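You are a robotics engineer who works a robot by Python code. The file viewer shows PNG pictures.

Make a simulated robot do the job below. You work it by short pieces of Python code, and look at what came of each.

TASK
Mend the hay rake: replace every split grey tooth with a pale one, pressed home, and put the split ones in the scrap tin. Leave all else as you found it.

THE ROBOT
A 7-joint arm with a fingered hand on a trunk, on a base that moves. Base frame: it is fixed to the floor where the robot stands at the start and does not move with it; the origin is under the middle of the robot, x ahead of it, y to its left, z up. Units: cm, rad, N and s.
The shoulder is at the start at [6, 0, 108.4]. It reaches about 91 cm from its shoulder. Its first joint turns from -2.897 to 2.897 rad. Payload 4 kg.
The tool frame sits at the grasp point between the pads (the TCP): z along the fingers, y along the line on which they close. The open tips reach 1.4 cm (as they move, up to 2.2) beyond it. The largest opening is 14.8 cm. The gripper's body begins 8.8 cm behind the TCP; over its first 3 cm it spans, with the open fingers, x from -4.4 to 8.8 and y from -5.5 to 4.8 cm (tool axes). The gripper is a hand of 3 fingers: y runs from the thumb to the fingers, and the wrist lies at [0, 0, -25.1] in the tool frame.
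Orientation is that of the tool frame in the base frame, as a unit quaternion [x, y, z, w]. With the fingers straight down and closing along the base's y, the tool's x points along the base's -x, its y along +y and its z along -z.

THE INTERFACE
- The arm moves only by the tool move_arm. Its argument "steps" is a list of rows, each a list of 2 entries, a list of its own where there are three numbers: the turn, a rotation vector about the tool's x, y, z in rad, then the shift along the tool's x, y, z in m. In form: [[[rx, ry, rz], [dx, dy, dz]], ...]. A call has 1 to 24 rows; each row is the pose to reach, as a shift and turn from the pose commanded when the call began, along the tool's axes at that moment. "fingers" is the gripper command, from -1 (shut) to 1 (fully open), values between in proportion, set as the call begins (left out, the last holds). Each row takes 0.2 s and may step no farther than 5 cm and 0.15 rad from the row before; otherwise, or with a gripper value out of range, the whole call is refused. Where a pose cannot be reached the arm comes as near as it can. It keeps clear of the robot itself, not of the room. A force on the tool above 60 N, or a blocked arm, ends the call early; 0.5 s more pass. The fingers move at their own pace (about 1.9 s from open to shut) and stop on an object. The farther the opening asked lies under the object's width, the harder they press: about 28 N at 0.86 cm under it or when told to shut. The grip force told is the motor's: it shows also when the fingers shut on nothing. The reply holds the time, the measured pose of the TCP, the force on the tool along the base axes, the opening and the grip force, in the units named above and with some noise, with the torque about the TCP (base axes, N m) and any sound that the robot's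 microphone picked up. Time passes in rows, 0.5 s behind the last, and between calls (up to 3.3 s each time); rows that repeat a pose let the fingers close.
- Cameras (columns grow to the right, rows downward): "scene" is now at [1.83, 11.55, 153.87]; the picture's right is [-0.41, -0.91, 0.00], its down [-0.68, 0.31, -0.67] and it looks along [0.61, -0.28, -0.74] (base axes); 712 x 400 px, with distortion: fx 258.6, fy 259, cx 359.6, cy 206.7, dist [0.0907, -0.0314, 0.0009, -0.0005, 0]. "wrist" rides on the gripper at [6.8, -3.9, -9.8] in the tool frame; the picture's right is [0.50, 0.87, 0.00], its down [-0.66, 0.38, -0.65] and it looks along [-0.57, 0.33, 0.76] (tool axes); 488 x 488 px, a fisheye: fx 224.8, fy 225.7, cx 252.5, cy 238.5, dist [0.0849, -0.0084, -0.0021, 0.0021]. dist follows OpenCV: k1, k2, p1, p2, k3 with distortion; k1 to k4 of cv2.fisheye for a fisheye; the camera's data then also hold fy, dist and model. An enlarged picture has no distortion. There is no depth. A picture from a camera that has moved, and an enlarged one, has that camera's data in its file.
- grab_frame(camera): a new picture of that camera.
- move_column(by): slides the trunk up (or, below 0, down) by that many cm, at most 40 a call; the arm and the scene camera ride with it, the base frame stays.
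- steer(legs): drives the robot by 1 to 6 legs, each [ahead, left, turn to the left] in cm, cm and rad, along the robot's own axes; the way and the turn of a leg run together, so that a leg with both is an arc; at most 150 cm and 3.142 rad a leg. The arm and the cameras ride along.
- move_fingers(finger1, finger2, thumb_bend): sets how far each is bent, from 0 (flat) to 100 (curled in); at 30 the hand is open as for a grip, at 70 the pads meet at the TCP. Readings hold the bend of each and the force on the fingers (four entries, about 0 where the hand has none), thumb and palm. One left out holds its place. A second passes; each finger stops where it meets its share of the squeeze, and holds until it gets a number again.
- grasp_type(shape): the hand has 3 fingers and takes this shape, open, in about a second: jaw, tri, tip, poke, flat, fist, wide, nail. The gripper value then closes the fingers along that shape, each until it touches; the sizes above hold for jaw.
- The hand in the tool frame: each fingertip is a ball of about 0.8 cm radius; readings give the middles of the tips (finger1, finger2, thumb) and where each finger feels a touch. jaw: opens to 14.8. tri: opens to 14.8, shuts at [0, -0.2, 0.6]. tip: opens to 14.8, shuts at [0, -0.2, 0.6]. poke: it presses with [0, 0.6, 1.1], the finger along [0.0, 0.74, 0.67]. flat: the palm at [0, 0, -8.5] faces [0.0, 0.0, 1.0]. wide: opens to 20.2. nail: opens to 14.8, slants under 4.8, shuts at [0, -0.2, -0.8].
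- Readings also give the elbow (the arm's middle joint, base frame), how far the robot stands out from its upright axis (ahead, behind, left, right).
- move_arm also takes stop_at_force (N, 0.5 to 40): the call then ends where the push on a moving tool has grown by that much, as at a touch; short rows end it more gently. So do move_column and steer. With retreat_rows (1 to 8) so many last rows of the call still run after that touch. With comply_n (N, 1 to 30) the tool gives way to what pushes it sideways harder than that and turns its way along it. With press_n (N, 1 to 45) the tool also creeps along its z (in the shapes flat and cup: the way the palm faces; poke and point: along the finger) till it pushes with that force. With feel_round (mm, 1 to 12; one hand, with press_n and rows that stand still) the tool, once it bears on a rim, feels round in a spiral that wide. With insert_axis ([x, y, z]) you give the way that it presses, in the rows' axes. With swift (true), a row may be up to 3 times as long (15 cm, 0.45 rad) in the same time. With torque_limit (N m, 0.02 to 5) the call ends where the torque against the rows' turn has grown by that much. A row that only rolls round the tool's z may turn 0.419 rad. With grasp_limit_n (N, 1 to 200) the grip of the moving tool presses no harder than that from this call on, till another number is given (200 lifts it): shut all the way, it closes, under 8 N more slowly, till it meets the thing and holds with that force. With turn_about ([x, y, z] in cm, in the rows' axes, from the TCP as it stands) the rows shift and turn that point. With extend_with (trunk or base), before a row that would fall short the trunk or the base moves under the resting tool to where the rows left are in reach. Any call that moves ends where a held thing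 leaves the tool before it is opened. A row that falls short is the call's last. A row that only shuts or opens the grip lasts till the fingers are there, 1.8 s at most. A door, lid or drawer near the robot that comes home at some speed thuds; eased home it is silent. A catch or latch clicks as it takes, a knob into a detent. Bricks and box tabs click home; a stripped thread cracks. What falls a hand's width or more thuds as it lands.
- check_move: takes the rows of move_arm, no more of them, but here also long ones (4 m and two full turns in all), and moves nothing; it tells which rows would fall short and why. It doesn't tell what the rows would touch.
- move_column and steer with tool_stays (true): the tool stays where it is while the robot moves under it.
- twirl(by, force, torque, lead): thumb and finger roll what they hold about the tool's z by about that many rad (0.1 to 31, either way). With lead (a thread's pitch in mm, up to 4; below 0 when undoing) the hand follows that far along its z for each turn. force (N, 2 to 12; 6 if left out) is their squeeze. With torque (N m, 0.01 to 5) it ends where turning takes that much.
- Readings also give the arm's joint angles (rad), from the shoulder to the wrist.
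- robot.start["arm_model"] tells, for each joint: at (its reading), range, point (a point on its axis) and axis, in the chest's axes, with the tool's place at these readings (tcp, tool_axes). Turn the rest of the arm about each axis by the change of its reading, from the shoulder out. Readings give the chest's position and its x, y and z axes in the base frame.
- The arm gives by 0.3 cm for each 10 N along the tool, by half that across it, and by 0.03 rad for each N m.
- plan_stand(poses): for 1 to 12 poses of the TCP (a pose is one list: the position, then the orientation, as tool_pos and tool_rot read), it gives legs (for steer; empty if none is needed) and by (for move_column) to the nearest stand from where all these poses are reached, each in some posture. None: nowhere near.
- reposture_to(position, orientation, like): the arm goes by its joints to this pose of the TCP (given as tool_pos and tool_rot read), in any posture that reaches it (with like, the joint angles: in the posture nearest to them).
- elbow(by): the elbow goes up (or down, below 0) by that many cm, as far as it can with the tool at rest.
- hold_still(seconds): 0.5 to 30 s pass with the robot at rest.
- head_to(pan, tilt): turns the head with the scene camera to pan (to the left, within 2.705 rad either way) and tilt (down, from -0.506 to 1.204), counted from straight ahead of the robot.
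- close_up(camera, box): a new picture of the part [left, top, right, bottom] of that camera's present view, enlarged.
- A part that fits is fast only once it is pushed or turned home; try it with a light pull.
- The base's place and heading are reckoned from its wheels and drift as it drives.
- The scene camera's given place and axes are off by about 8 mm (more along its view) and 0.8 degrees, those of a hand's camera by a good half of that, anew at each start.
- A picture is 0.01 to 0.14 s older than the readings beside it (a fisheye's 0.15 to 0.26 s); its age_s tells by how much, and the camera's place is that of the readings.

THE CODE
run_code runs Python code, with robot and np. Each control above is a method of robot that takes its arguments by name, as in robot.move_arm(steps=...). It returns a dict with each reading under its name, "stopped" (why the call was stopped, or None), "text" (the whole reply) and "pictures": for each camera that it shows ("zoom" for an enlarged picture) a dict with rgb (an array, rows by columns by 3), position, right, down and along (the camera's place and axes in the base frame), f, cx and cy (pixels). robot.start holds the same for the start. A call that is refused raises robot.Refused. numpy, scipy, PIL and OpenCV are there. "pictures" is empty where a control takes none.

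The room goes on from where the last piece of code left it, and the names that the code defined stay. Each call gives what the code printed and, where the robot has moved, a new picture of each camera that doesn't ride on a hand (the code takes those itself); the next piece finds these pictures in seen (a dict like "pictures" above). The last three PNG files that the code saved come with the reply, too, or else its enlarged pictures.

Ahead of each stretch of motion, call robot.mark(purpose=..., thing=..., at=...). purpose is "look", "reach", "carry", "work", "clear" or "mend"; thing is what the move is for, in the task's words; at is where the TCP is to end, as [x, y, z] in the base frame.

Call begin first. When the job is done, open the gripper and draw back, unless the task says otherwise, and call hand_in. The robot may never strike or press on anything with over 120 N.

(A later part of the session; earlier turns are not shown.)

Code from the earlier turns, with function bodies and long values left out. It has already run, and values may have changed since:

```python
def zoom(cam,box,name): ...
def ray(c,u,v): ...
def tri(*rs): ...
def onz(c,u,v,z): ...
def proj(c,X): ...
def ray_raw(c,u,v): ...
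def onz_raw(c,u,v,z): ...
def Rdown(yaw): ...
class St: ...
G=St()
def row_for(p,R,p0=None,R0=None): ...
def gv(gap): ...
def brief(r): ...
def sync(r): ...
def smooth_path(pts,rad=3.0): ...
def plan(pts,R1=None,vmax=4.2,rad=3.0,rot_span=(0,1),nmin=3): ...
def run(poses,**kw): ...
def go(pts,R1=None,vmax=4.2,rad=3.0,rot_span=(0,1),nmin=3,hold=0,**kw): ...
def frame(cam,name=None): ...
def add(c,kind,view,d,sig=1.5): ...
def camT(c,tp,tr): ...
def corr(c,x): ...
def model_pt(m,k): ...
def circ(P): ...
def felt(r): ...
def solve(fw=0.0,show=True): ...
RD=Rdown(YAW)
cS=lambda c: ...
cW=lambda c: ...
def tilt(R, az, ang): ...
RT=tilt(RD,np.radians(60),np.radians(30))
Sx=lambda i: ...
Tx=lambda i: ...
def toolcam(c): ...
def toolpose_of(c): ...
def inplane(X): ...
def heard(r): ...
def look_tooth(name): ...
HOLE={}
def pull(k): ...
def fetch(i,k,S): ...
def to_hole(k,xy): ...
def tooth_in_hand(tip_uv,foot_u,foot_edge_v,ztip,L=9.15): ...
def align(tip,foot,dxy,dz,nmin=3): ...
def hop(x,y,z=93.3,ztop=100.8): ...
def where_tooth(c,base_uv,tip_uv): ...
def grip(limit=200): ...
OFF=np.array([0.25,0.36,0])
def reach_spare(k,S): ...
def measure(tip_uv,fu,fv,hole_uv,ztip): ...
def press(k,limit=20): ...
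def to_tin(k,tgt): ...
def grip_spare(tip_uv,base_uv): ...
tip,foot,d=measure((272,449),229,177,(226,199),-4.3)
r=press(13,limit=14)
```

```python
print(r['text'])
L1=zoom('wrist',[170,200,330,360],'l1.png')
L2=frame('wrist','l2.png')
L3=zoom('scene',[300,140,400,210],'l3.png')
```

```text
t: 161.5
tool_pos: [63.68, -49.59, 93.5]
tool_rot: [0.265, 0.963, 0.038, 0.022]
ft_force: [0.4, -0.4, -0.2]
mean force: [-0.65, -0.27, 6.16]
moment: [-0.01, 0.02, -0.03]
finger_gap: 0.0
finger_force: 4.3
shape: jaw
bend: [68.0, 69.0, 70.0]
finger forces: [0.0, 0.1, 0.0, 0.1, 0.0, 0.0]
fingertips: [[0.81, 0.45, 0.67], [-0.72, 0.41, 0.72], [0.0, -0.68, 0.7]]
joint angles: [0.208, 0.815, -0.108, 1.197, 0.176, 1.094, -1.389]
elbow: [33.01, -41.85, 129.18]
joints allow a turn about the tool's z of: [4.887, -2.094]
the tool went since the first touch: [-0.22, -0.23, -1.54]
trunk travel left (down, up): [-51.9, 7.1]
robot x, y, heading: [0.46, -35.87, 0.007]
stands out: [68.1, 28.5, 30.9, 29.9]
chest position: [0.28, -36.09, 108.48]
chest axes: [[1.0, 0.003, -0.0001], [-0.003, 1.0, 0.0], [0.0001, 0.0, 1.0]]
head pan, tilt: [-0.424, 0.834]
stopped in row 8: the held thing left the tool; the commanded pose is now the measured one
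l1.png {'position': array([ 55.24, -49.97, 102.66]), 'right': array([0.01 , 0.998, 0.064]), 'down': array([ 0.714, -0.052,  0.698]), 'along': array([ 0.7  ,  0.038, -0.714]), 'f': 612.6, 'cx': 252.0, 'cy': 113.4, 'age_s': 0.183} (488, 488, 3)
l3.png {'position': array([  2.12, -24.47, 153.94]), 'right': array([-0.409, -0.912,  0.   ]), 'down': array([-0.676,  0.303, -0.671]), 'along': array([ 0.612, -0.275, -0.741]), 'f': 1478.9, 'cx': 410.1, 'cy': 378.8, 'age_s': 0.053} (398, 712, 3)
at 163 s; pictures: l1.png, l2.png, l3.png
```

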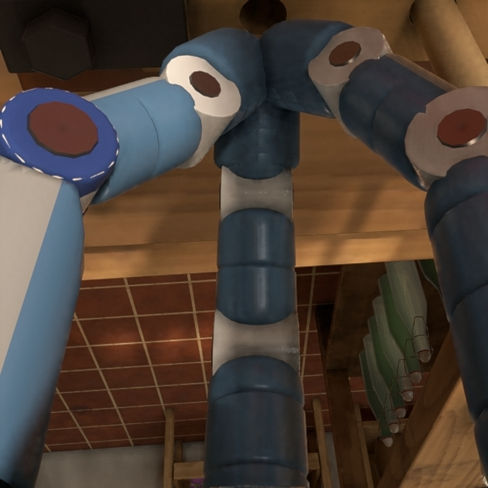

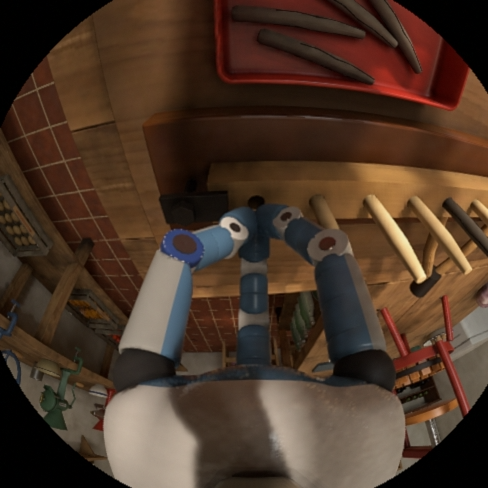

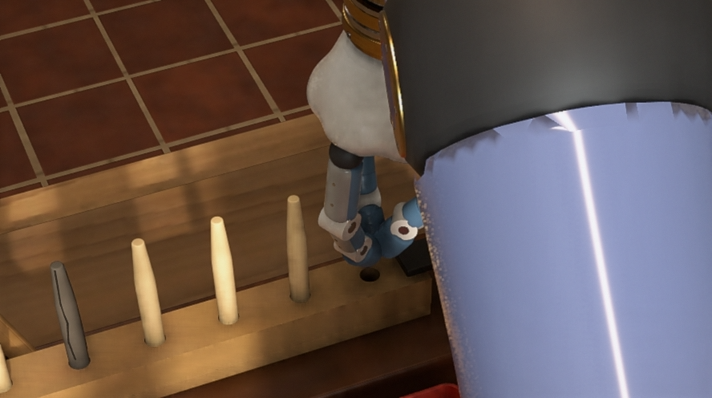

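```python
r=robot.hold_still(seconds=1.0); heard(r)
L4=zoom('wrist',[160,270,340,380],'l4.png')
L5=zoom('scene',[250,40,450,170],'l5.png')
```

```text
l4.png {'position': array([ 55.24, -49.97, 102.66]), 'right': array([0.01 , 0.998, 0.064]), 'down': array([ 0.714, -0.052,  0.698]), 'along': array([ 0.7  ,  0.038, -0.714]), 'f': 522.8, 'cx': 251.2, 'cy': 15.5, 'age_s': 0.178} (488, 488, 3)
l5.png {'position': array([  2.12, -24.47, 153.94]), 'right': array([-0.409, -0.912,  0.   ]), 'down': array([-0.676,  0.303, -0.671]), 'along': array([ 0.612, -0.275, -0.741]), 'f': 818.3, 'cx': 385.0, 'cy': 511.7, 'age_s': 0.048} (398, 712, 3)
at 164 s; pictures: scene, l4.png, l5.png
```

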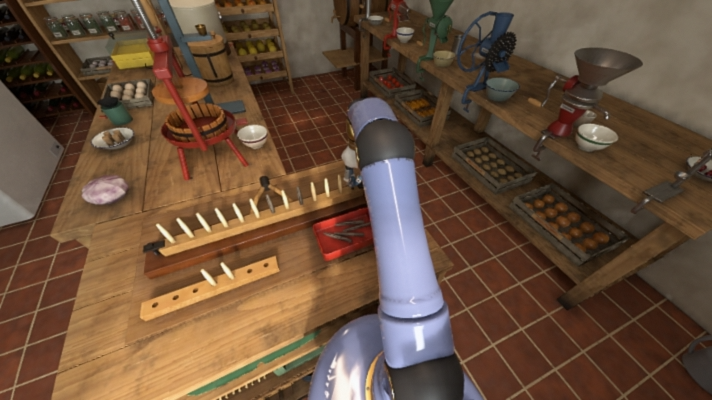

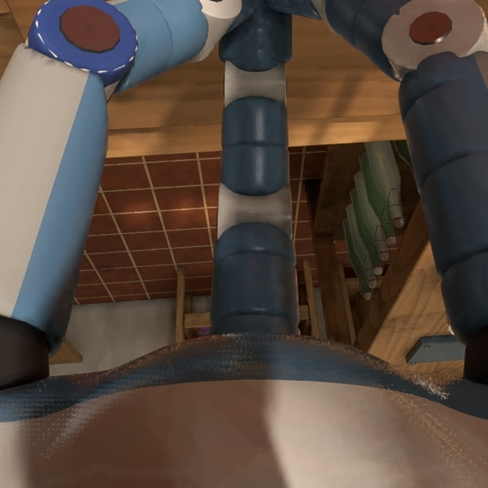

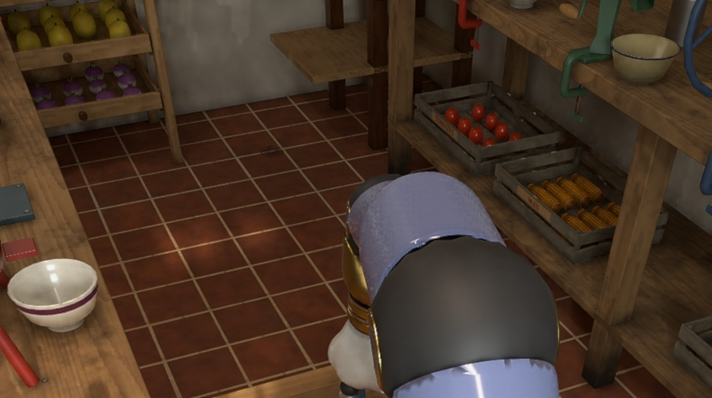

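```python
print(r['text'])
print('tooth last seen',onz(cW(G.e4),125,325,83.9),onz(cW(G.e4),337,352,83.9))
print('board edge',onz(cW(G.e4),100,408,83.3),onz(cW(G.e4),400,395,83.3),'bench edge',onz(cW(G.e4),100,439,82.3),onz(cW(G.e4),400,420,82.3))
SC=seen['scene']
def fl(u,v,z=0,c=None): return onz_raw(corr(SC if c is None else c,G.cs),u,v,z)
print('bench corners',[fl(*p,82.3) for p in [(454,266),(55,243),(286,174)]])
print('long table',[fl(*p,82.3) for p in [(286,174),(253,92),(238,55)]])
print('right bench legs',[fl(*p) for p in [(565,304),(428,165),(363,97)]])
print('shelf leg',fl(294,92))
L6=zoom('scene',[330,200,560,400],'l6.png')
```

```text
t: 164.5
tool_pos: [63.68, -49.6, 93.49]
tool_rot: [0.265, 0.963, 0.038, 0.022]
ft_force: [0.5, -0.2, -0.6]
mean force: [-0.16, 0.26, 0.18]
moment: [-0.01, 0.01, 0.02]
finger_gap: 0.0
finger_force: 14.5
shape: jaw
bend: [70.0, 70.0, 70.0]
finger forces: [0.0, 0.0, 0.1, 0.1, 0.0, 0.0]
fingertips: [[0.74, 0.37, 0.53], [-0.54, 0.42, 0.61], [0.02, -0.44, 0.63]]
joint angles: [0.208, 0.815, -0.108, 1.197, 0.176, 1.094, -1.389]
elbow: [32.64, -42.15, 128.75]
trunk travel left (down, up): [-51.9, 7.1]
robot x, y, heading: [0.46, -35.87, 0.007]
stands out: [68.0, 28.5, 30.9, 29.9]
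chest position: [0.28, -36.09, 108.48]
chest axes: [[1.0, 0.0029, -0.0001], [-0.0029, 1.0, 0.0], [0.0001, 0.0, 1.0]]
head pan, tilt: [-0.424, 0.834]
tooth last seen [ 76.987 -53.784  83.9  ] [ 79.743 -44.418  83.9  ]
board edge [ 84.01  -55.919  83.3  ] [ 84.494 -40.588  83.3  ] bench edge [ 88.568 -56.662  82.3  ] [ 88.551 -39.702  82.3  ]
bench corners [array([ 27.337, -66.744,  82.3  ]), array([85.794, 41.484, 82.3  ]), array([ 90.122, -30.309,  82.3  ])]
long table [array([ 90.122, -30.309,  82.3  ]), array([170.078, -30.697,  82.3  ]), array([233.163, -31.039,  82.3  ])]
right bench legs [array([  11.731, -158.745,    0.   ]), array([ 150.854, -161.059,    0.   ]), array([ 298.869, -162.754,    0.   ])]
shelf leg [346.086 -86.318   0.   ]
l6.png {'position': array([  2.12, -24.47, 153.94]), 'right': array([-0.409, -0.912,  0.   ]), 'down': array([-0.676,  0.303, -0.671]), 'along': array([ 0.612, -0.275, -0.741]), 'f': 535.6, 'cx': 186.9, 'cy': 13.7, 'age_s': 0.048} (398, 712, 3)
at 164 s; pictures: l6.png
```

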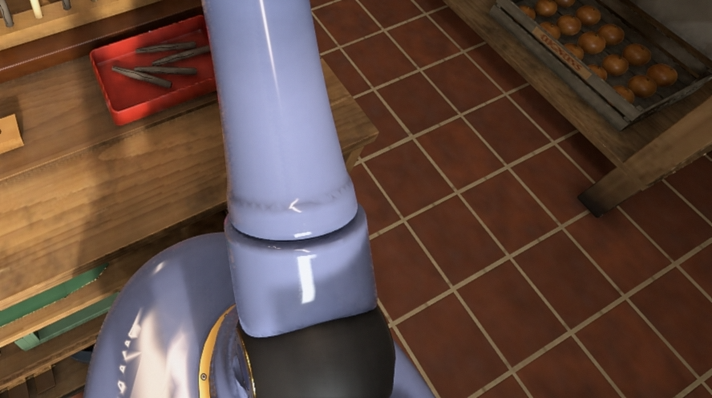

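```python
sync(r)
T=Tx(9)+OFF+[0.05,0,0]
robot.mark(purpose='reach',thing='split grey tooth 9',at=[float(T[0]),float(T[1]),93.2])
p0=G.p.copy()
r=go([[p0[0],p0[1],101.5],[T[0],T[1],101.5],[T[0],T[1],100.3]],RD,vmax=3.6,rad=[2.5,1],rot_span=(0.1,0.6),fingers=gv(3.6)); heard(r); print(np.array(r['tool_pos'])-G.p)
M1=frame('wrist','m1.png')
M2=zoom('wrist',[60,150,260,330],'m2.png')
M3=zoom('wrist',[190,120,310,240],'m3.png')
```

```text
stopped: None | t: 167.1 | tool_pos: [63.88, -30.93, 100.21] | ft_force: [0.2, -0.2, 0.1] | moment: [0.0, -0.02, 0.03] | finger_gap: 3.51 | finger_force: 0.0 | finger forces: [0.0, 0.1, 0.1, 0.1, 0.0, 0.0] | fingertips: [[2.21, 1.32, 0.52], [-2.24, 1.31, 0.58], [0.07, -2.61, 0.55]]
[-0.238 -0.159 -0.09 ]
m2.png {'position': array([ 55.97, -30.64, 110.03]), 'right': array([ 0.015,  1.   , -0.001]), 'down': array([ 0.756, -0.011,  0.654]), 'along': array([ 0.654, -0.01 , -0.756]), 'f': 422.4, 'cx': 473.1, 'cy': 239.7, 'age_s': 0.166} (488, 488, 3)
m3.png {'position': array([ 55.97, -30.64, 110.03]), 'right': array([ 0.015,  1.   , -0.001]), 'down': array([ 0.756, -0.011,  0.654]), 'along': array([ 0.654, -0.01 , -0.756]), 'f': 833.6, 'cx': 254.5, 'cy': 481.3, 'age_s': 0.166} (488, 488, 3)
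at 167 s; pictures: scene, m1.png, m2.png, m3.png
```

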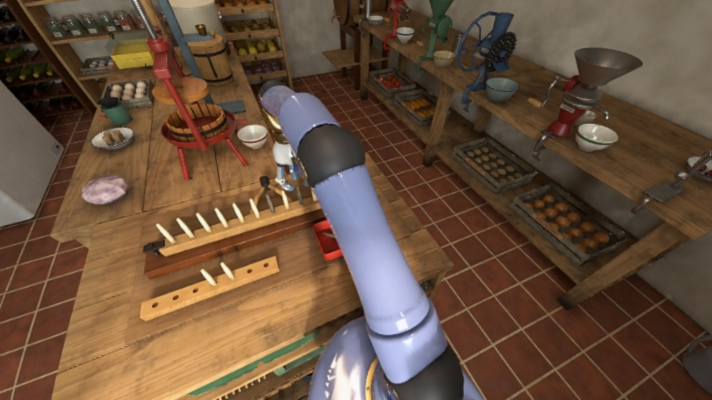

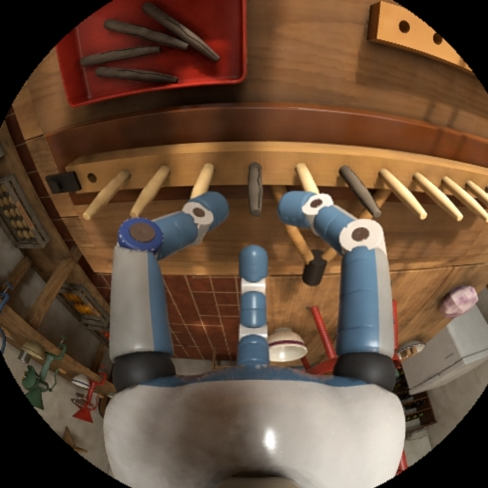

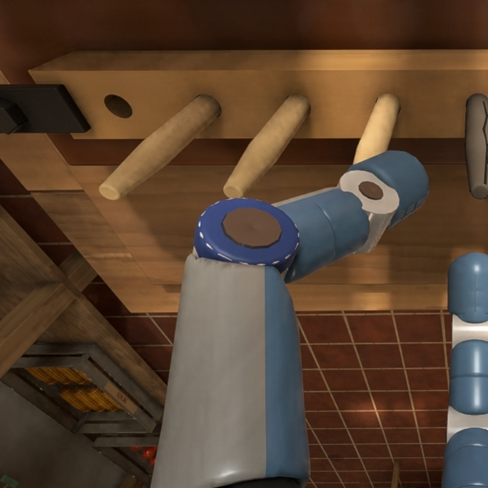

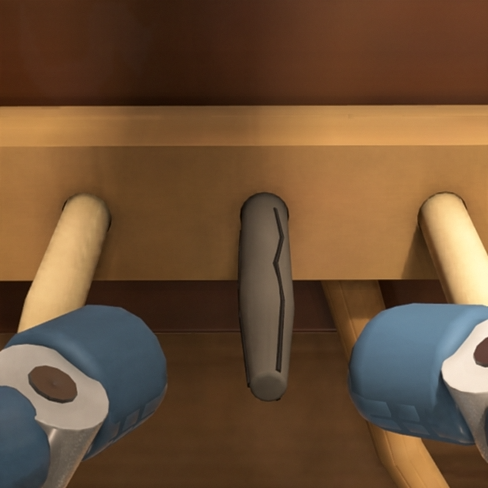

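```python
where_tooth(M3,(264,215),(267,386))
G.p=G.p+[-0.15,-0.08,-0.08]
X=0.5*(onz(cW(M3),264,215,89.71)+onz(cW(M3),267,386,97.34)); print(X)
r=go([[X[0],X[1],93.2]],RD,vmax=2.6); print(np.array(r['tool_pos'])-G.p)
B10=look_tooth('b10.png')
```

```text
tool [ 63.804 -30.77  100.227] base [ 64.023 -30.61   89.71 ] tip [ 64.096 -30.625  97.35 ] base-tool [0.219 0.16 ] tip-tool [0.291 0.145]
[ 64.063 -30.617  93.525]
stopped: None | t: 168.7 | tool_pos: [63.95, -30.64, 93.26] | ft_force: [-0.2, -0.4, -0.4] | moment: [0.04, -0.03, -0.02] | finger_gap: 3.51 | finger_force: 0.0 | finger forces: [0.0, 0.1, 0.0, 0.0, 0.1, 0.0] | fingertips: [[2.21, 1.32, 0.52], [-2.24, 1.31, 0.58], [0.07, -2.61, 0.55]]
[-0.113 -0.023  0.06 ]
b10.png {'position': array([ 56.18, -30.46, 103.03]), 'right': array([0.016, 1.   , 0.002]), 'down': array([ 0.757, -0.014,  0.653]), 'along': array([ 0.653, -0.009, -0.757]), 'f': 688.5, 'cx': 235.3, 'cy': 255.8, 'age_s': 0.192} (488, 488, 3)
at 169 s; pictures: scene, b10.png
```

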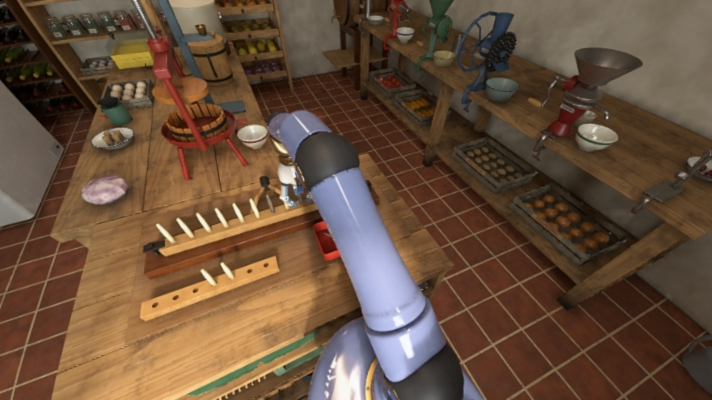

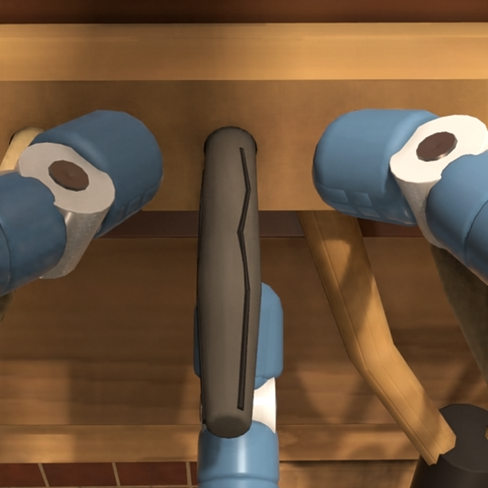

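```python
pull(9)
to_tin(9,[48.0,-44.5,89.9])
reach_spare(9,Sx(5)+OFF+[0.08,0.05,0])
```

```text
stopped: None | t: 170.2 | tool_pos: [63.95, -30.64, 93.24] | ft_force: [0.0, 1.1, -0.7] | moment: [0.01, -0.04, -0.03] | finger_gap: 0.72 | finger_force: 19.8 | finger forces: [12.3, 13.2, 0.0, 0.1, 13.9, 0.0] | fingertips: [[0.74, 0.48, 0.67], [-0.9, 0.59, 0.59], [0.0, -1.25, 0.63]]
touch [[0.42, 0.22, 0.61], [-0.58, 0.27, 0.6], [-0.09, -0.72, 0.64]]
tips circle [-0.127 -0.172] 1.09 -> [ 63.971 -30.853  93.24 ]
touch circle [-0.098 -0.108] 0.61 -> [ 63.979 -30.782  93.24 ]
stopped: None | t: 172.0 | tool_pos: [64.16, -30.42, 96.67] | ft_force: [1.2, 0.3, 0.1] | moment: [-0.01, -0.03, -0.06] | finger_gap: 0.72 | finger_force: 19.1 | finger forces: [17.0, 19.4, 0.1, 0.1, 19.9, 0.0] | fingertips: [[0.82, 0.46, 0.51], [-0.93, 0.64, 0.66], [0.01, -1.16, 0.47]]
['heard: pop']
pull9.png {'position': array([ 56.21, -30.2 , 106.49]), 'right': array([0.016, 1.   , 0.003]), 'down': array([ 0.756, -0.014,  0.655]), 'along': array([ 0.655, -0.008, -0.756]), 'f': 675.3, 'cx': 235.1, 'cy': 323.1, 'age_s': 0.18} (488, 488, 3)
stopped: None | t: 174.7 | tool_pos: [47.87, -44.33, 89.78] | ft_force: [0.3, 0.1, -1.4] | moment: [0.0, 0.01, -0.01] | finger_gap: 0.71 | finger_force: 9.0 | finger forces: [5.5, 9.2, 0.1, 0.1, 9.9, 0.0] | fingertips: [[0.87, 0.46, 0.53], [-1.05, 0.48, 0.63], [-0.07, -1.25, 0.66]]
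stopped: None | t: 176.0 | tool_pos: [47.89, -44.32, 89.8] | ft_force: [-0.7, -0.1, 0.4] | moment: [0.02, 0.01, 0.01] | finger_gap: 3.57 | finger_force: 0.1 | finger forces: [0.0, 0.0, 0.1, 0.0, 0.0, 0.0] | fingertips: [[2.16, 1.3, 0.64], [-2.33, 1.25, 0.66], [-0.06, -2.5, 0.55]]
stopped: None | t: 179.5 | tool_pos: [48.94, -6.01, 89.0] | ft_force: [0.5, -0.3, 0.3] | moment: [0.01, 0.02, -0.02] | finger_gap: 3.63 | finger_force: 0.1 | finger forces: [0.0, 0.0, 0.1, 0.1, 0.0, 0.0] | fingertips: [[2.16, 1.3, 0.64], [-2.33, 1.25, 0.66], [-0.06, -2.5, 0.55]]
err [0.018 0.199 0.25 ]
pre9.png {'position': array([41.08, -5.92, 98.82]), 'right': array([ 0.009,  1.   , -0.001]), 'down': array([ 0.757, -0.006,  0.653]), 'along': array([ 0.653, -0.006, -0.757]), 'f': 688.5, 'cx': 235.3, 'cy': 255.8, 'age_s': 0.191} (488, 488, 3)
at 180 s; pictures: scene, pull9.png, tin9.png, pre9.png
```

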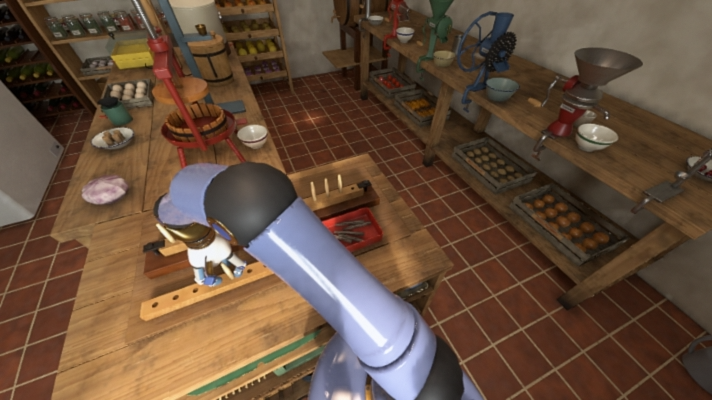

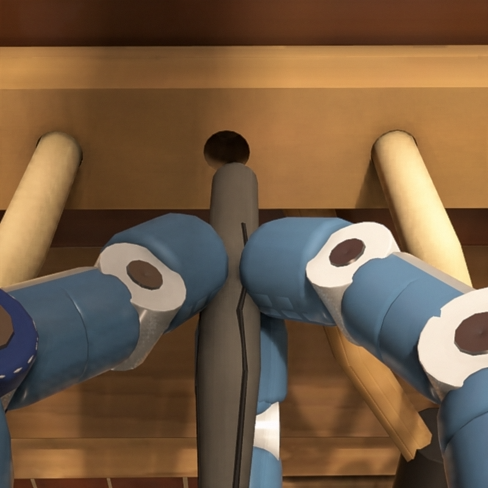

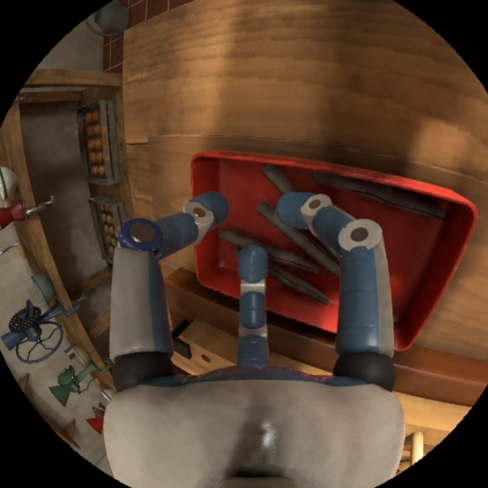

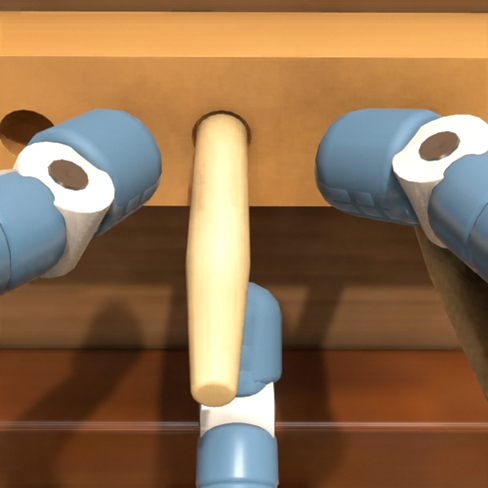

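```python
def in_hand(c,tip_uv,base_uv):
    z=toolpose_of(c)[0][2]*0.5+0.5*G.last['tool_pos'][2]
    t=inplane(onz(toolcam(c),*tip_uv,z-92.886)); b=inplane(onz(toolcam(c),*base_uv,z-85.39))
    cc=0.35*t+0.65*b; print('z',z,'tooth in hand',t,b,cc); return cc,z
cc,z=in_hand(G.pre,(213,393),(221.5,135))
sh=np.array([cc[0]+0.15,cc[1]+0.14,88.65-z])*0.8
r=run([(G.p+sh*0.6,RD),(G.p+sh,RD)],fingers=gv(2.3)); brief(r)
G.pre=look_tooth('pre9.png')
```

```text
z 89.00524830009108 tooth in hand [-0.522 -0.415 -3.881] [-0.379 -0.399  3.615] [-0.429 -0.405  0.992]
stopped: None | t: 180.4 | tool_pos: [48.72, -6.23, 88.6] | ft_force: [-0.4, 0.3, 0.4] | moment: [0.0, 0.01, 0.02] | finger_gap: 2.47 | finger_force: 0.1 | finger forces: [0.0, 0.1, 0.1, 0.0, 0.0, 0.0] | fingertips: [[1.57, 0.83, 0.5], [-1.7, 1.0, 0.54], [0.06, -1.9, 0.52]]
pre9.png {'position': array([40.91, -6.17, 98.45]), 'right': array([0.007, 1.   , 0.001]), 'down': array([ 0.757, -0.006,  0.654]), 'along': array([ 0.653, -0.004, -0.757]), 'f': 688.5, 'cx': 235.3, 'cy': 255.8, 'age_s': 0.171} (488, 488, 3)
at 180 s; pictures: scene, pre9.png
```

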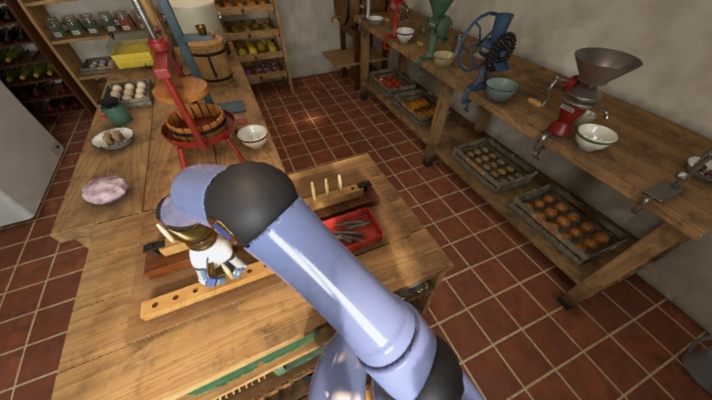

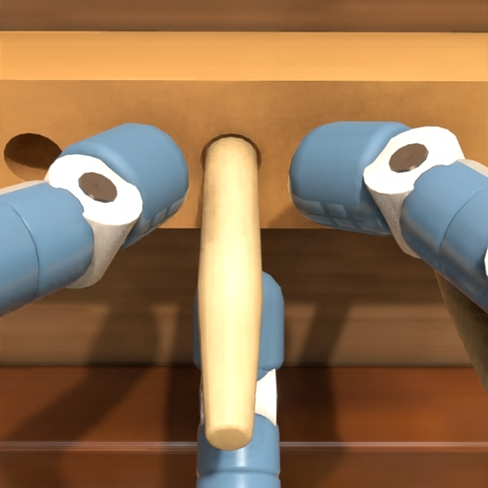

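```python
cc,z=in_hand(G.pre,(229,436),(231,158))
r=robot.move_fingers(finger1=72,finger2=72,thumb_bend=68.5); G.last=r; brief(r); print(r['bend'],r.get('touch')); felt(r)
G.post=look_tooth('post9.png')
```

```text
z 88.62122309059643 tooth in hand [ 0.004 -0.187 -4.265] [ 0.001 -0.185  3.231] [ 0.002 -0.186  0.608]
stopped: None | t: 181.7 | tool_pos: [48.8, -6.27, 88.61] | ft_force: [0.0, -0.3, 2.5] | moment: [-0.01, 0.01, -0.01] | finger_gap: 0.44 | finger_force: 6.2 | finger forces: [4.7, 3.6, 0.1, 0.1, 4.7, 0.1] | fingertips: [[0.95, 0.44, 0.62], [-1.2, 0.54, 0.7], [0.01, -1.18, 0.63]]
[69.0, 67.0, 68.0] [[0.39, 0.14, 0.65], [-0.72, 0.3, 0.66], [-0.11, -0.55, 0.64]]
tips circle [-0.148 -0.006] 1.19 -> [48.925 -6.35  88.61 ]
touch circle [-0.192  0.035] 0.59 -> [48.983 -6.336 88.61 ]
post9.png {'position': array([40.97, -6.18, 98.54]), 'right': array([0.009, 1.   , 0.002]), 'down': array([ 0.757, -0.008,  0.653]), 'along': array([ 0.653, -0.004, -0.758]), 'f': 688.5, 'cx': 235.3, 'cy': 255.8, 'age_s': 0.165} (488, 488, 3)
at 182 s; pictures: scene, post9.png
```

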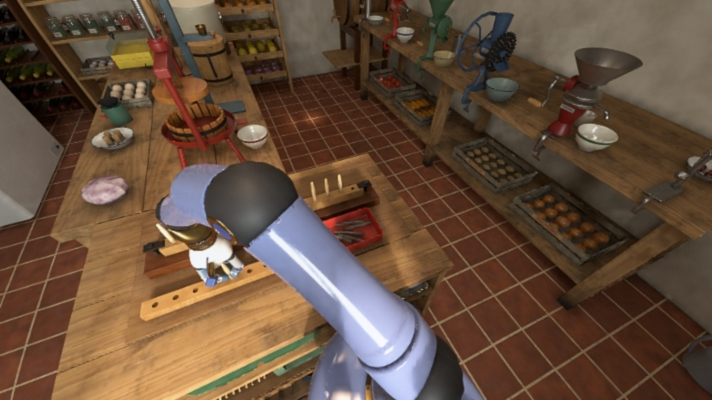

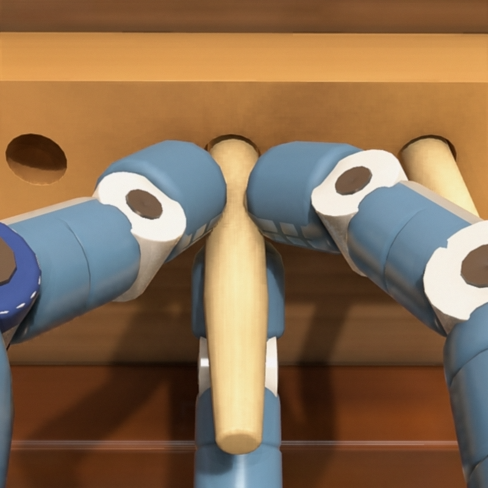

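```python
r,X,off,R1=grip(20); G.ztip=r['tool_pos'][2]-92.886
c1,_=circ(r['fingertips'])
G.post=look_tooth('post9.png')
print(HOLE[9]['felt'],onz(cW(HOLE[9]['pic2']),226.5,150,89.71))
assert c1[1]<0.1 and abs(c1[0])<0.25 and r['finger_force']>14
to_hole(9,(64.1,-30.75))
```

```text
stopped: None | t: 182.2 | tool_pos: [48.78, -6.3, 88.67] | ft_force: [-0.7, 0.3, -0.3] | moment: [0.0, -0.01, 0.03] | finger_gap: 0.66 | finger_force: 19.9 | finger forces: [16.8, 17.7, 0.0, 0.0, 17.3, 0.0] | fingertips: [[0.79, 0.42, 0.48], [-1.03, 0.57, 0.55], [0.01, -1.18, 0.63]]
touch [[0.37, 0.2, 0.51], [-0.58, 0.33, 0.59], [-0.08, -0.74, 0.64]]
tips circle [-0.169 -0.102] 1.09 -> [48.874 -6.474 88.67 ]
touch circle [-0.158 -0.125] 0.62 -> [48.853 -6.488 88.67 ]
post9.png {'position': array([40.87, -6.21, 98.48]), 'right': array([0.007, 1.   , 0.002]), 'down': array([ 0.758, -0.007,  0.652]), 'along': array([ 0.652, -0.003, -0.758]), 'f': 688.5, 'cx': 235.3, 'cy': 255.8, 'age_s': 0.179} (488, 488, 3)
[ 63.971 -30.853  93.24 ] [ 63.978 -30.59   89.71 ]
stopped: None | t: 185.7 | tool_pos: [64.03, -30.52, 95.63] | ft_force: [-0.4, -0.3, -0.3] | moment: [0.01, 0.03, 0.0] | finger_gap: 0.64 | finger_force: 20.1 | finger forces: [17.6, 19.3, 0.0, 0.0, 19.5, 0.0] | fingertips: [[0.72, 0.4, 0.51], [-1.03, 0.57, 0.55], [0.01, -1.18, 0.63]]
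err [-0.07  0.23  0.13]
over9.png {'position': array([ 56.3 , -30.35, 105.45]), 'right': array([0.008, 1.   , 0.002]), 'down': array([ 0.757, -0.007,  0.653]), 'along': array([ 0.653, -0.004, -0.757]), 'f': 688.5, 'cx': 235.3, 'cy': 255.8, 'age_s': 0.179} (488, 488, 3)
foot9.png {'position': array([ 56.3 , -30.35, 105.45]), 'right': array([0.008, 1.   , 0.002]), 'down': array([ 0.757, -0.007,  0.653]), 'along': array([ 0.653, -0.004, -0.757]), 'f': 1767.4, 'cx': 223.4, 'cy': 593.9, 'age_s': 0.179} (488, 488, 3)
at 186 s; pictures: scene, post9.png, over9.png, foot9.png
```

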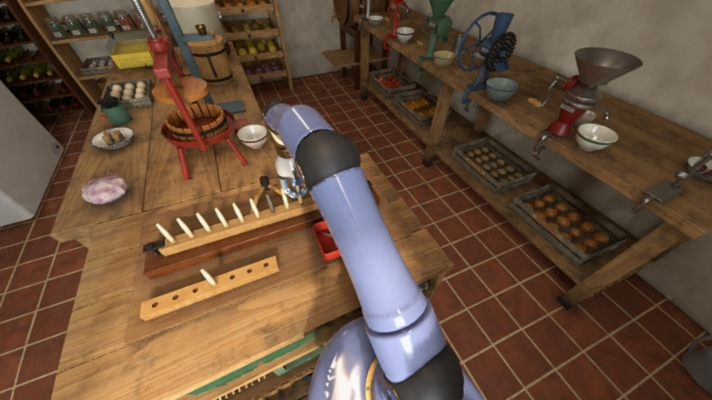

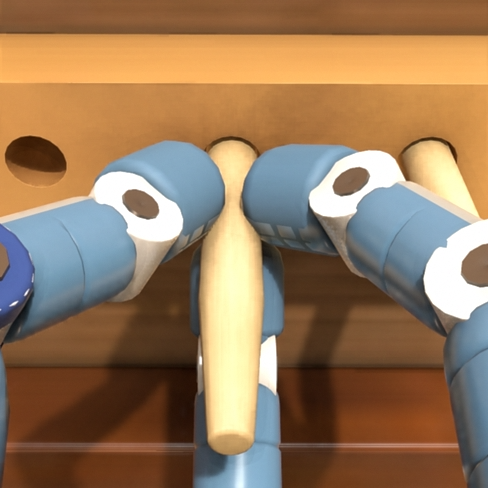

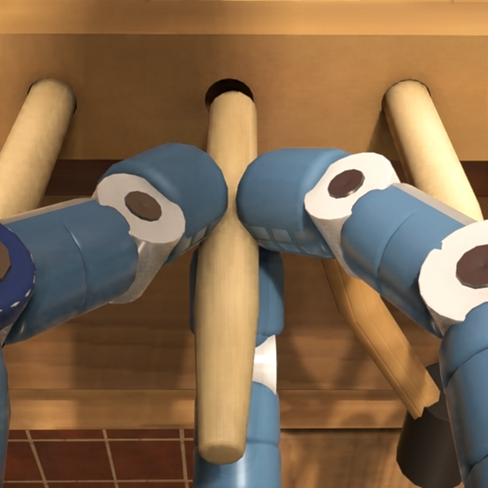

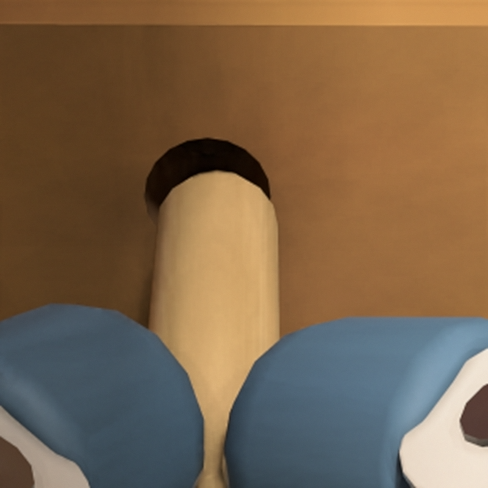

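```python
tip,foot,d=measure((221,450),218,171,(208,192),-4.25)
assert np.abs(d[:2]).max()<0.35
r=align(tip,foot,0.7*d[:2],-0.45,nmin=2)
G.e3=zoom('wrist',[225,165,285,225],'al9.png')
```

```text
tip [ 0.389 -0.316 -4.25 ] foot [-0.248 -0.124  4.9  ] at grip [ 0.058 -0.217  0.5  ] lean deg 4.158032543649586
hole [ 64.071 -30.625  89.71 ] foot [ 63.874 -30.514  90.741] d [ 0.196 -0.11  -1.031]
stopped: None | t: 186.5 | tool_pos: [63.86, -30.61, 95.12] | ft_force: [0.2, 0.3, 0.4] | moment: [-0.03, 0.02, 0.01] | finger_gap: 0.59 | finger_force: 20.5 | finger forces: [17.4, 19.4, 0.0, 0.0, 19.9, 0.0] | fingertips: [[0.72, 0.4, 0.51], [-1.05, 0.49, 0.74], [0.01, -1.18, 0.63]]
al9.png {'position': array([ 55.39, -30.3 , 104.33]), 'right': array([ 0.01 ,  1.   , -0.015]), 'down': array([0.707, 0.003, 0.707]), 'along': array([ 0.707, -0.017, -0.707]), 'f': 1767.4, 'cx': 223.4, 'cy': 593.9, 'age_s': 0.175} (488, 488, 3)
at 186 s; pictures: scene, al9.png
```

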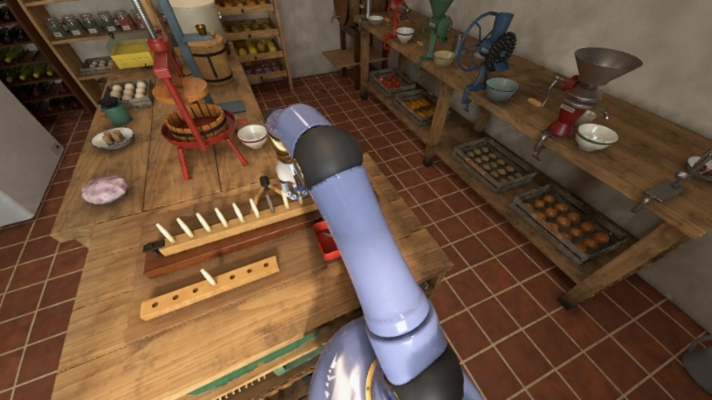

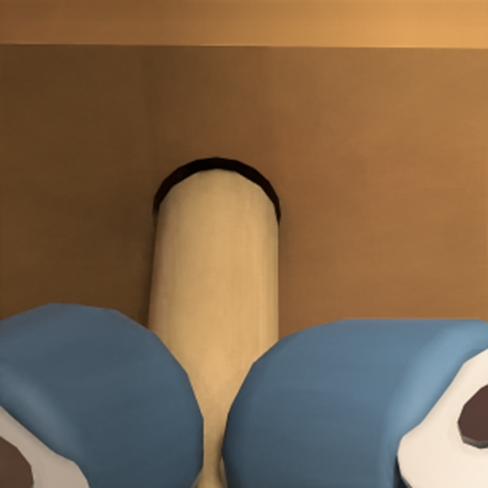

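```python
def lower(k,dxy,dz):
    robot.mark(purpose='work',thing=f'pale tooth into hole {k}',at=[float(G.p[0]),float(G.p[1]),93.0])
    p0=G.p+[dxy[0],dxy[1],0]
    zs=[0.1]+list(np.arange(0.35,dz+0.01,0.25))
    r=run([(p0-[0,0,z],G.R) for z in zs],stop_at_force=4); brief(r); heard(r)
    G.e3=zoom('wrist',[225,165,285,225],f'low{k}.png'); return r
r=lower(9,(0.1,0),1.35)
if r['stopped'] is None: r=press(9,limit=20)
```

```text
stopped: None | t: 188.0 | tool_pos: [63.99, -30.58, 93.75] | ft_force: [-1.1, 0.6, 0.0] | moment: [-0.01, 0.05, 0.0] | finger_gap: 0.64 | finger_force: 20.2 | finger forces: [18.0, 19.2, 0.1, 0.1, 21.3, 0.1] | fingertips: [[0.72, 0.4, 0.51], [-1.08, 0.52, 0.69], [0.01, -1.06, 0.57]]
low9.png {'position': array([ 55.4 , -30.29, 103.16]), 'right': array([ 0.01 ,  1.   , -0.015]), 'down': array([0.71 , 0.003, 0.704]), 'along': array([ 0.704, -0.017, -0.71 ]), 'f': 1767.4, 'cx': 223.4, 'cy': 593.9, 'age_s': 0.185} (488, 488, 3)
stopped: stopped in row 8: it sank and bears again, or is held from two sides; the commanded pose is now the measured one | t: 191.0 | tool_pos: [63.92, -30.55, 92.89] | ft_force: [-1.9, 1.5, 5.2] | moment: [0.0, 0.03, -0.03] | finger_gap: 0.74 | finger_force: 19.7 | finger forces: [20.9, 21.0, 0.1, 0.1, 20.8, 0.0] | fingertips: [[0.69, 0.44, 0.37], [-1.06, 0.62, 0.58], [0.05, -1.2, 0.48]]
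['the tool went since the first touch: [-0.14, 0.16, -0.14]', 'heard: snap']
[-1.53, 0.8, 10.52]
in9.png {'position': array([ 55.24, -30.18, 101.96]), 'right': array([ 0.005,  1.   , -0.031]), 'down': array([0.698, 0.019, 0.715]), 'along': array([ 0.716, -0.025, -0.698]), 'f': 688.5, 'cx': 235.3, 'cy': 255.8, 'age_s': 0.171} (488, 488, 3)
at 191 s; pictures: scene, low9.png, in9.png
```

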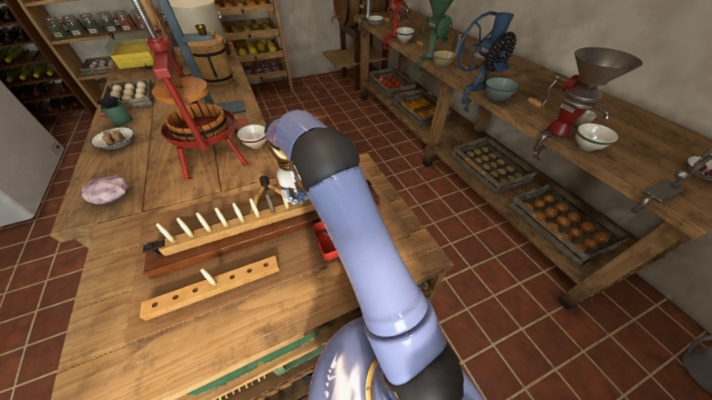

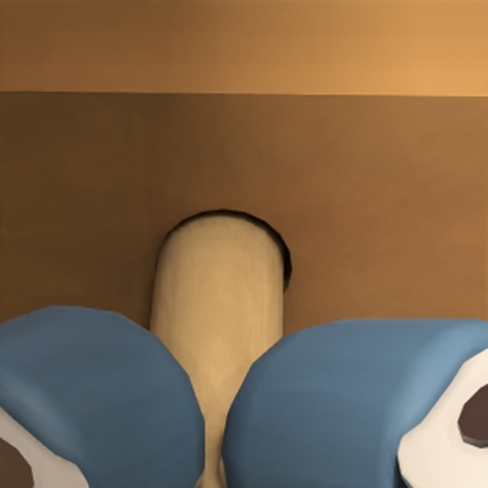

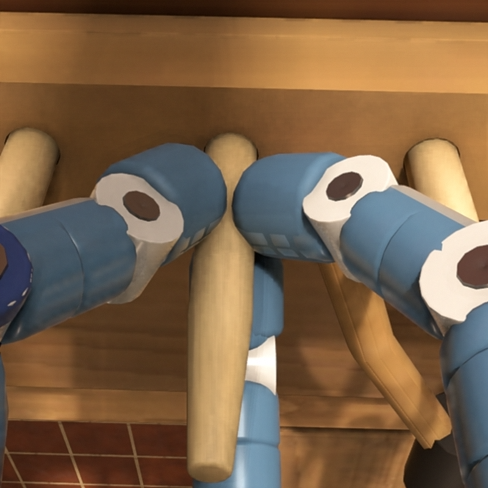

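```python
robot.mark(purpose='reach',thing='split grey tooth 7',at=[64.2,-21.4,93.2])
r=hop(64.2,-21.42,z=93.25)
B11=look_tooth('b11.png')
```

```text
stopped: None | t: 195.2 | tool_pos: [64.24, -21.54, 92.89] | ft_force: [-0.4, -0.1, 0.2] | moment: [0.01, 0.0, -0.01] | finger_gap: 3.67 | finger_force: 0.0 | finger forces: [0.1, 0.1, 0.1, 0.0, 0.0, 0.0] | fingertips: [[2.21, 1.27, 0.67], [-2.24, 1.32, 0.55], [-0.08, -2.56, 0.6]]
cmd [ 64.2  -21.42  93.25] err [ 0.04 -0.12 -0.36]
b11.png {'position': array([ 56.44, -21.14, 102.79]), 'right': array([0.017, 1.   , 0.   ]), 'down': array([ 0.754, -0.013,  0.656]), 'along': array([ 0.656, -0.011, -0.754]), 'f': 688.5, 'cx': 235.3, 'cy': 255.8, 'age_s': 0.171} (488, 488, 3)
at 195 s; pictures: scene, b11.png
```

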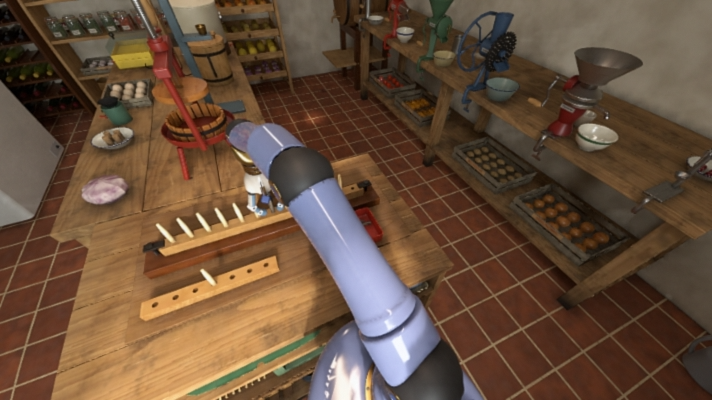

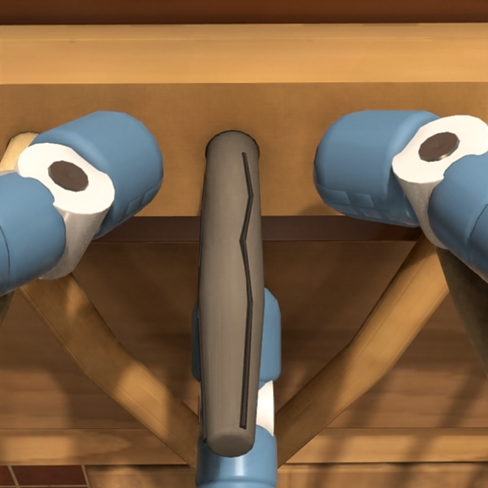

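```python
G.p=G.p+[0.03,0,-0.25]
pull(7)
to_tin(7,[49.8,-41.0,90.1])
def reach_spare(k,S,gap=2.7):
    robot.mark(purpose='reach',thing=f'pale tooth for hole {k}',at=[float(S[0]),float(S[1]),88.7])
    p0=G.p.copy()
    ps=plan([[p0[0]+0.5,p0[1]+2,98],[S[0],S[1],98.0],[S[0],S[1],88.7]],RD,rad=[6,2.5],rot_span=(0.08,0.62))
    ck=robot.check_move(steps=[row_for(p,R) for p,R in ps]); assert 'every row' in ck['text'],ck['text']
    r=run(ps,fingers=gv(gap)); brief(r); heard(r); print('err',np.array(r['tool_pos'])-G.p)
    G.pre=look_tooth(f'pre{k}.png')
reach_spare(7,[48.82,-1.85,0])
```

```text
stopped: None | t: 197.5 | tool_pos: [64.19, -21.34, 92.79] | ft_force: [-1.8, -2.2, -4.0] | moment: [-0.05, 0.02, 0.01] | finger_gap: 0.94 | finger_force: 28.1 | finger forces: [22.9, 23.1, 0.1, 0.1, 27.4, 0.0] | fingertips: [[0.9, 0.48, 0.55], [-0.82, 0.49, 0.46], [0.01, -1.19, 0.5]]
touch [[0.55, 0.3, 0.54], [-0.63, 0.21, 0.49], [0.04, -0.73, 0.45]]
tips circle [ 0.036 -0.132] 1.06 -> [ 64.091 -21.434  92.79 ]
touch circle [-0.016 -0.061] 0.67 -> [ 64.172 -21.401  92.79 ]
stopped: None | t: 199.9 | tool_pos: [64.19, -21.34, 96.31] | ft_force: [-1.1, -0.5, -0.6] | moment: [-0.02, -0.01, 0.0] | finger_gap: 0.94 | finger_force: 28.1 | finger forces: [24.5, 25.4, 0.1, 0.1, 28.0, 0.0] | fingertips: [[0.9, 0.48, 0.55], [-0.82, 0.49, 0.46], [0.08, -1.09, 0.51]]
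['heard: pop']
pull7.png {'position': array([ 56.23, -21.17, 106.13]), 'right': array([ 0.018,  1.   , -0.001]), 'down': array([ 0.755, -0.013,  0.655]), 'along': array([ 0.655, -0.012, -0.755]), 'f': 675.3, 'cx': 235.1, 'cy': 323.1, 'age_s': 0.186} (488, 488, 3)
stopped: None | t: 202.8 | tool_pos: [49.84, -40.77, 89.9] | ft_force: [-1.4, 0.2, 0.4] | moment: [0.02, -0.01, -0.04] | finger_gap: 0.89 | finger_force: 11.7 | finger forces: [9.7, 10.7, 0.0, 0.0, 12.6, 0.0] | fingertips: [[0.9, 0.48, 0.55], [-0.93, 0.4, 0.47], [0.01, -1.32, 0.59]]
stopped: None | t: 204.1 | tool_pos: [49.84, -40.77, 89.93] | ft_force: [-0.7, -0.2, 0.8] | moment: [0.01, -0.03, -0.01] | finger_gap: 3.42 | finger_force: 0.1 | finger forces: [0.0, 0.0, 0.0, 0.0, 0.0, 0.1] | fingertips: [[2.17, 1.27, 0.63], [-2.19, 1.25, 0.6], [-0.03, -2.61, 0.59]]
stopped: None | t: 208.2 | tool_pos: [48.97, -1.59, 88.7] | ft_force: [-0.2, 0.0, -1.4] | moment: [-0.02, -0.01, -0.01] | finger_gap: 2.72 | finger_force: 0.0 | finger forces: [0.0, 0.0, 0.0, 0.0, 0.0, 0.0] | fingertips: [[1.83, 1.1, 0.67], [-1.88, 1.08, 0.58], [0.03, -2.12, 0.58]]
err [0.15 0.26 0.  ]
pre7.png {'position': array([41.09, -1.53, 98.63]), 'right': array([ 0.018,  1.   , -0.001]), 'down': array([ 0.754, -0.013,  0.656]), 'along': array([ 0.656, -0.012, -0.755]), 'f': 688.5, 'cx': 235.3, 'cy': 255.8, 'age_s': 0.174} (488, 488, 3)
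at 208 s; pictures: scene, pull7.png, tin7.png, pre7.png
```

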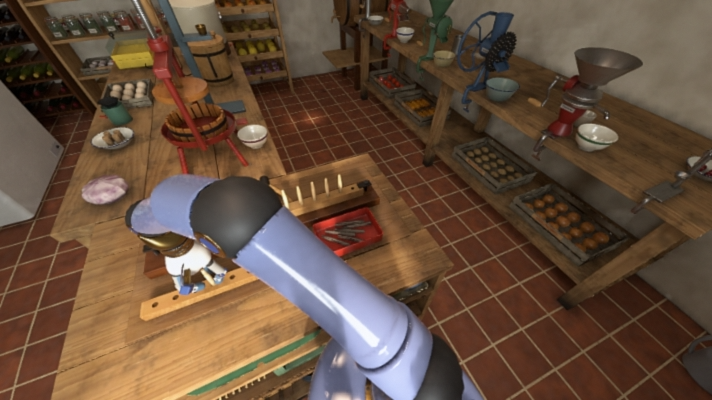

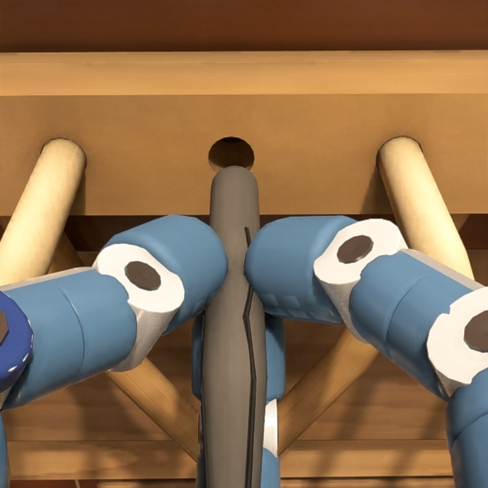

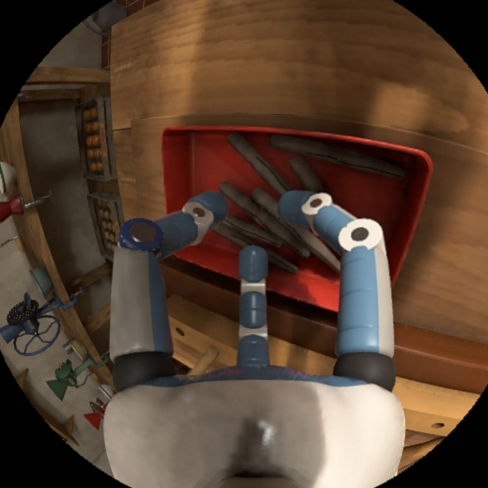

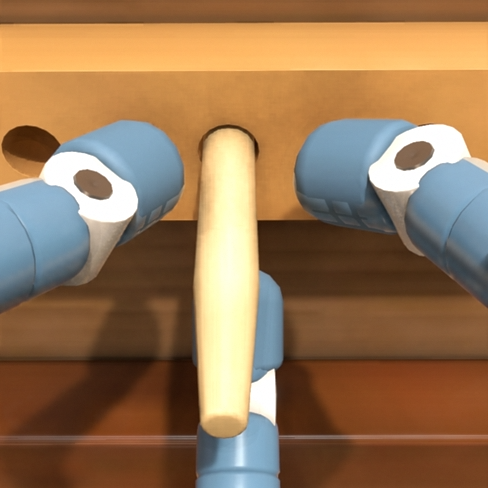

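```python
cc,z=in_hand(G.pre,(224,424),(229,150))
r=robot.move_fingers(finger1=72,finger2=72,thumb_bend=68.5); G.last=r; brief(r); felt(r)
r,X,off,R1=grip(18); G.ztip=r['tool_pos'][2]-92.886
c1,_=circ(r['fingertips'])
G.post=look_tooth('post7.png')
print(HOLE[7]['felt'],onz(cW(HOLE[7]['pic2']),231,156,89.71))
assert c1[1]<0.1 and abs(c1[0])<0.25 and r['finger_force']>13
G.p=G.p+[0.05,0.15,0]
to_hole(7,(64.25,-21.35))
```

```text
z 88.77472998845283 tooth in hand [-0.078 -0.261 -4.111] [-0.118 -0.23   3.385] [-0.104 -0.241  0.761]
stopped: None | t: 209.5 | tool_pos: [48.97, -1.57, 88.69] | ft_force: [0.0, 0.6, 1.0] | moment: [0.03, -0.01, 0.0] | finger_gap: 0.59 | finger_force: 4.3 | finger forces: [3.3, 3.3, 0.0, 0.1, 2.5, 0.1] | fingertips: [[1.12, 0.45, 0.67], [-1.06, 0.5, 0.71], [0.01, -1.29, 0.61]]
tips circle [ 0.017 -0.071] 1.22 -> [48.919 -1.622 88.69 ]
touch circle [-0.083 -0.106] 0.6 -> [48.987 -1.703 88.69 ]
stopped: None | t: 210.0 | tool_pos: [48.97, -1.57, 88.66] | ft_force: [0.2, -0.8, 0.6] | moment: [0.02, 0.01, -0.03] | finger_gap: 0.69 | finger_force: 18.1 | finger forces: [16.3, 16.0, 0.0, 0.1, 15.1, 0.1] | fingertips: [[1.01, 0.47, 0.59], [-0.87, 0.45, 0.64], [-0.03, -1.01, 0.5]]
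touch [[0.65, 0.18, 0.54], [-0.45, 0.36, 0.61], [0.03, -0.57, 0.59]]
tips circle [0.075 0.022] 1.04 -> [48.917 -1.513 88.66 ]
touch circle [0.062 0.035] 0.61 -> [48.935 -1.508 88.66 ]
post7.png {'position': array([41.08, -1.52, 98.58]), 'right': array([ 0.018,  1.   , -0.001]), 'down': array([ 0.754, -0.013,  0.656]), 'along': array([ 0.656, -0.012, -0.754]), 'f': 688.5, 'cx': 235.3, 'cy': 255.8, 'age_s': 0.182} (488, 488, 3)
[ 64.091 -21.434  92.79 ] [ 64.006 -21.519  89.71 ]
stopped: None | t: 213.1 | tool_pos: [64.27, -21.61, 95.42] | ft_force: [-0.1, 0.1, -0.3] | moment: [0.0, 0.0, -0.02] | finger_gap: 0.68 | finger_force: 18.9 | finger forces: [17.4, 16.7, 0.0, 0.0, 16.0, 0.1] | fingertips: [[1.01, 0.47, 0.59], [-0.88, 0.39, 0.57], [-0.03, -1.01, 0.5]]
err [ 0.02 -0.26 -0.08]
over7.png {'position': array([ 56.54, -21.28, 105.23]), 'right': array([ 0.017,  1.   , -0.   ]), 'down': array([ 0.756, -0.013,  0.655]), 'along': array([ 0.655, -0.011, -0.756]), 'f': 688.5, 'cx': 235.3, 'cy': 255.8, 'age_s': 0.167} (488, 488, 3)
foot7.png {'position': array([ 56.54, -21.28, 105.23]), 'right': array([ 0.017,  1.   , -0.   ]), 'down': array([ 0.756, -0.013,  0.655]), 'along': array([ 0.655, -0.011, -0.756]), 'f': 1767.4, 'cx': 223.4, 'cy': 593.9, 'age_s': 0.167} (488, 488, 3)
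at 213 s; pictures: scene, post7.png, over7.png, foot7.png
```

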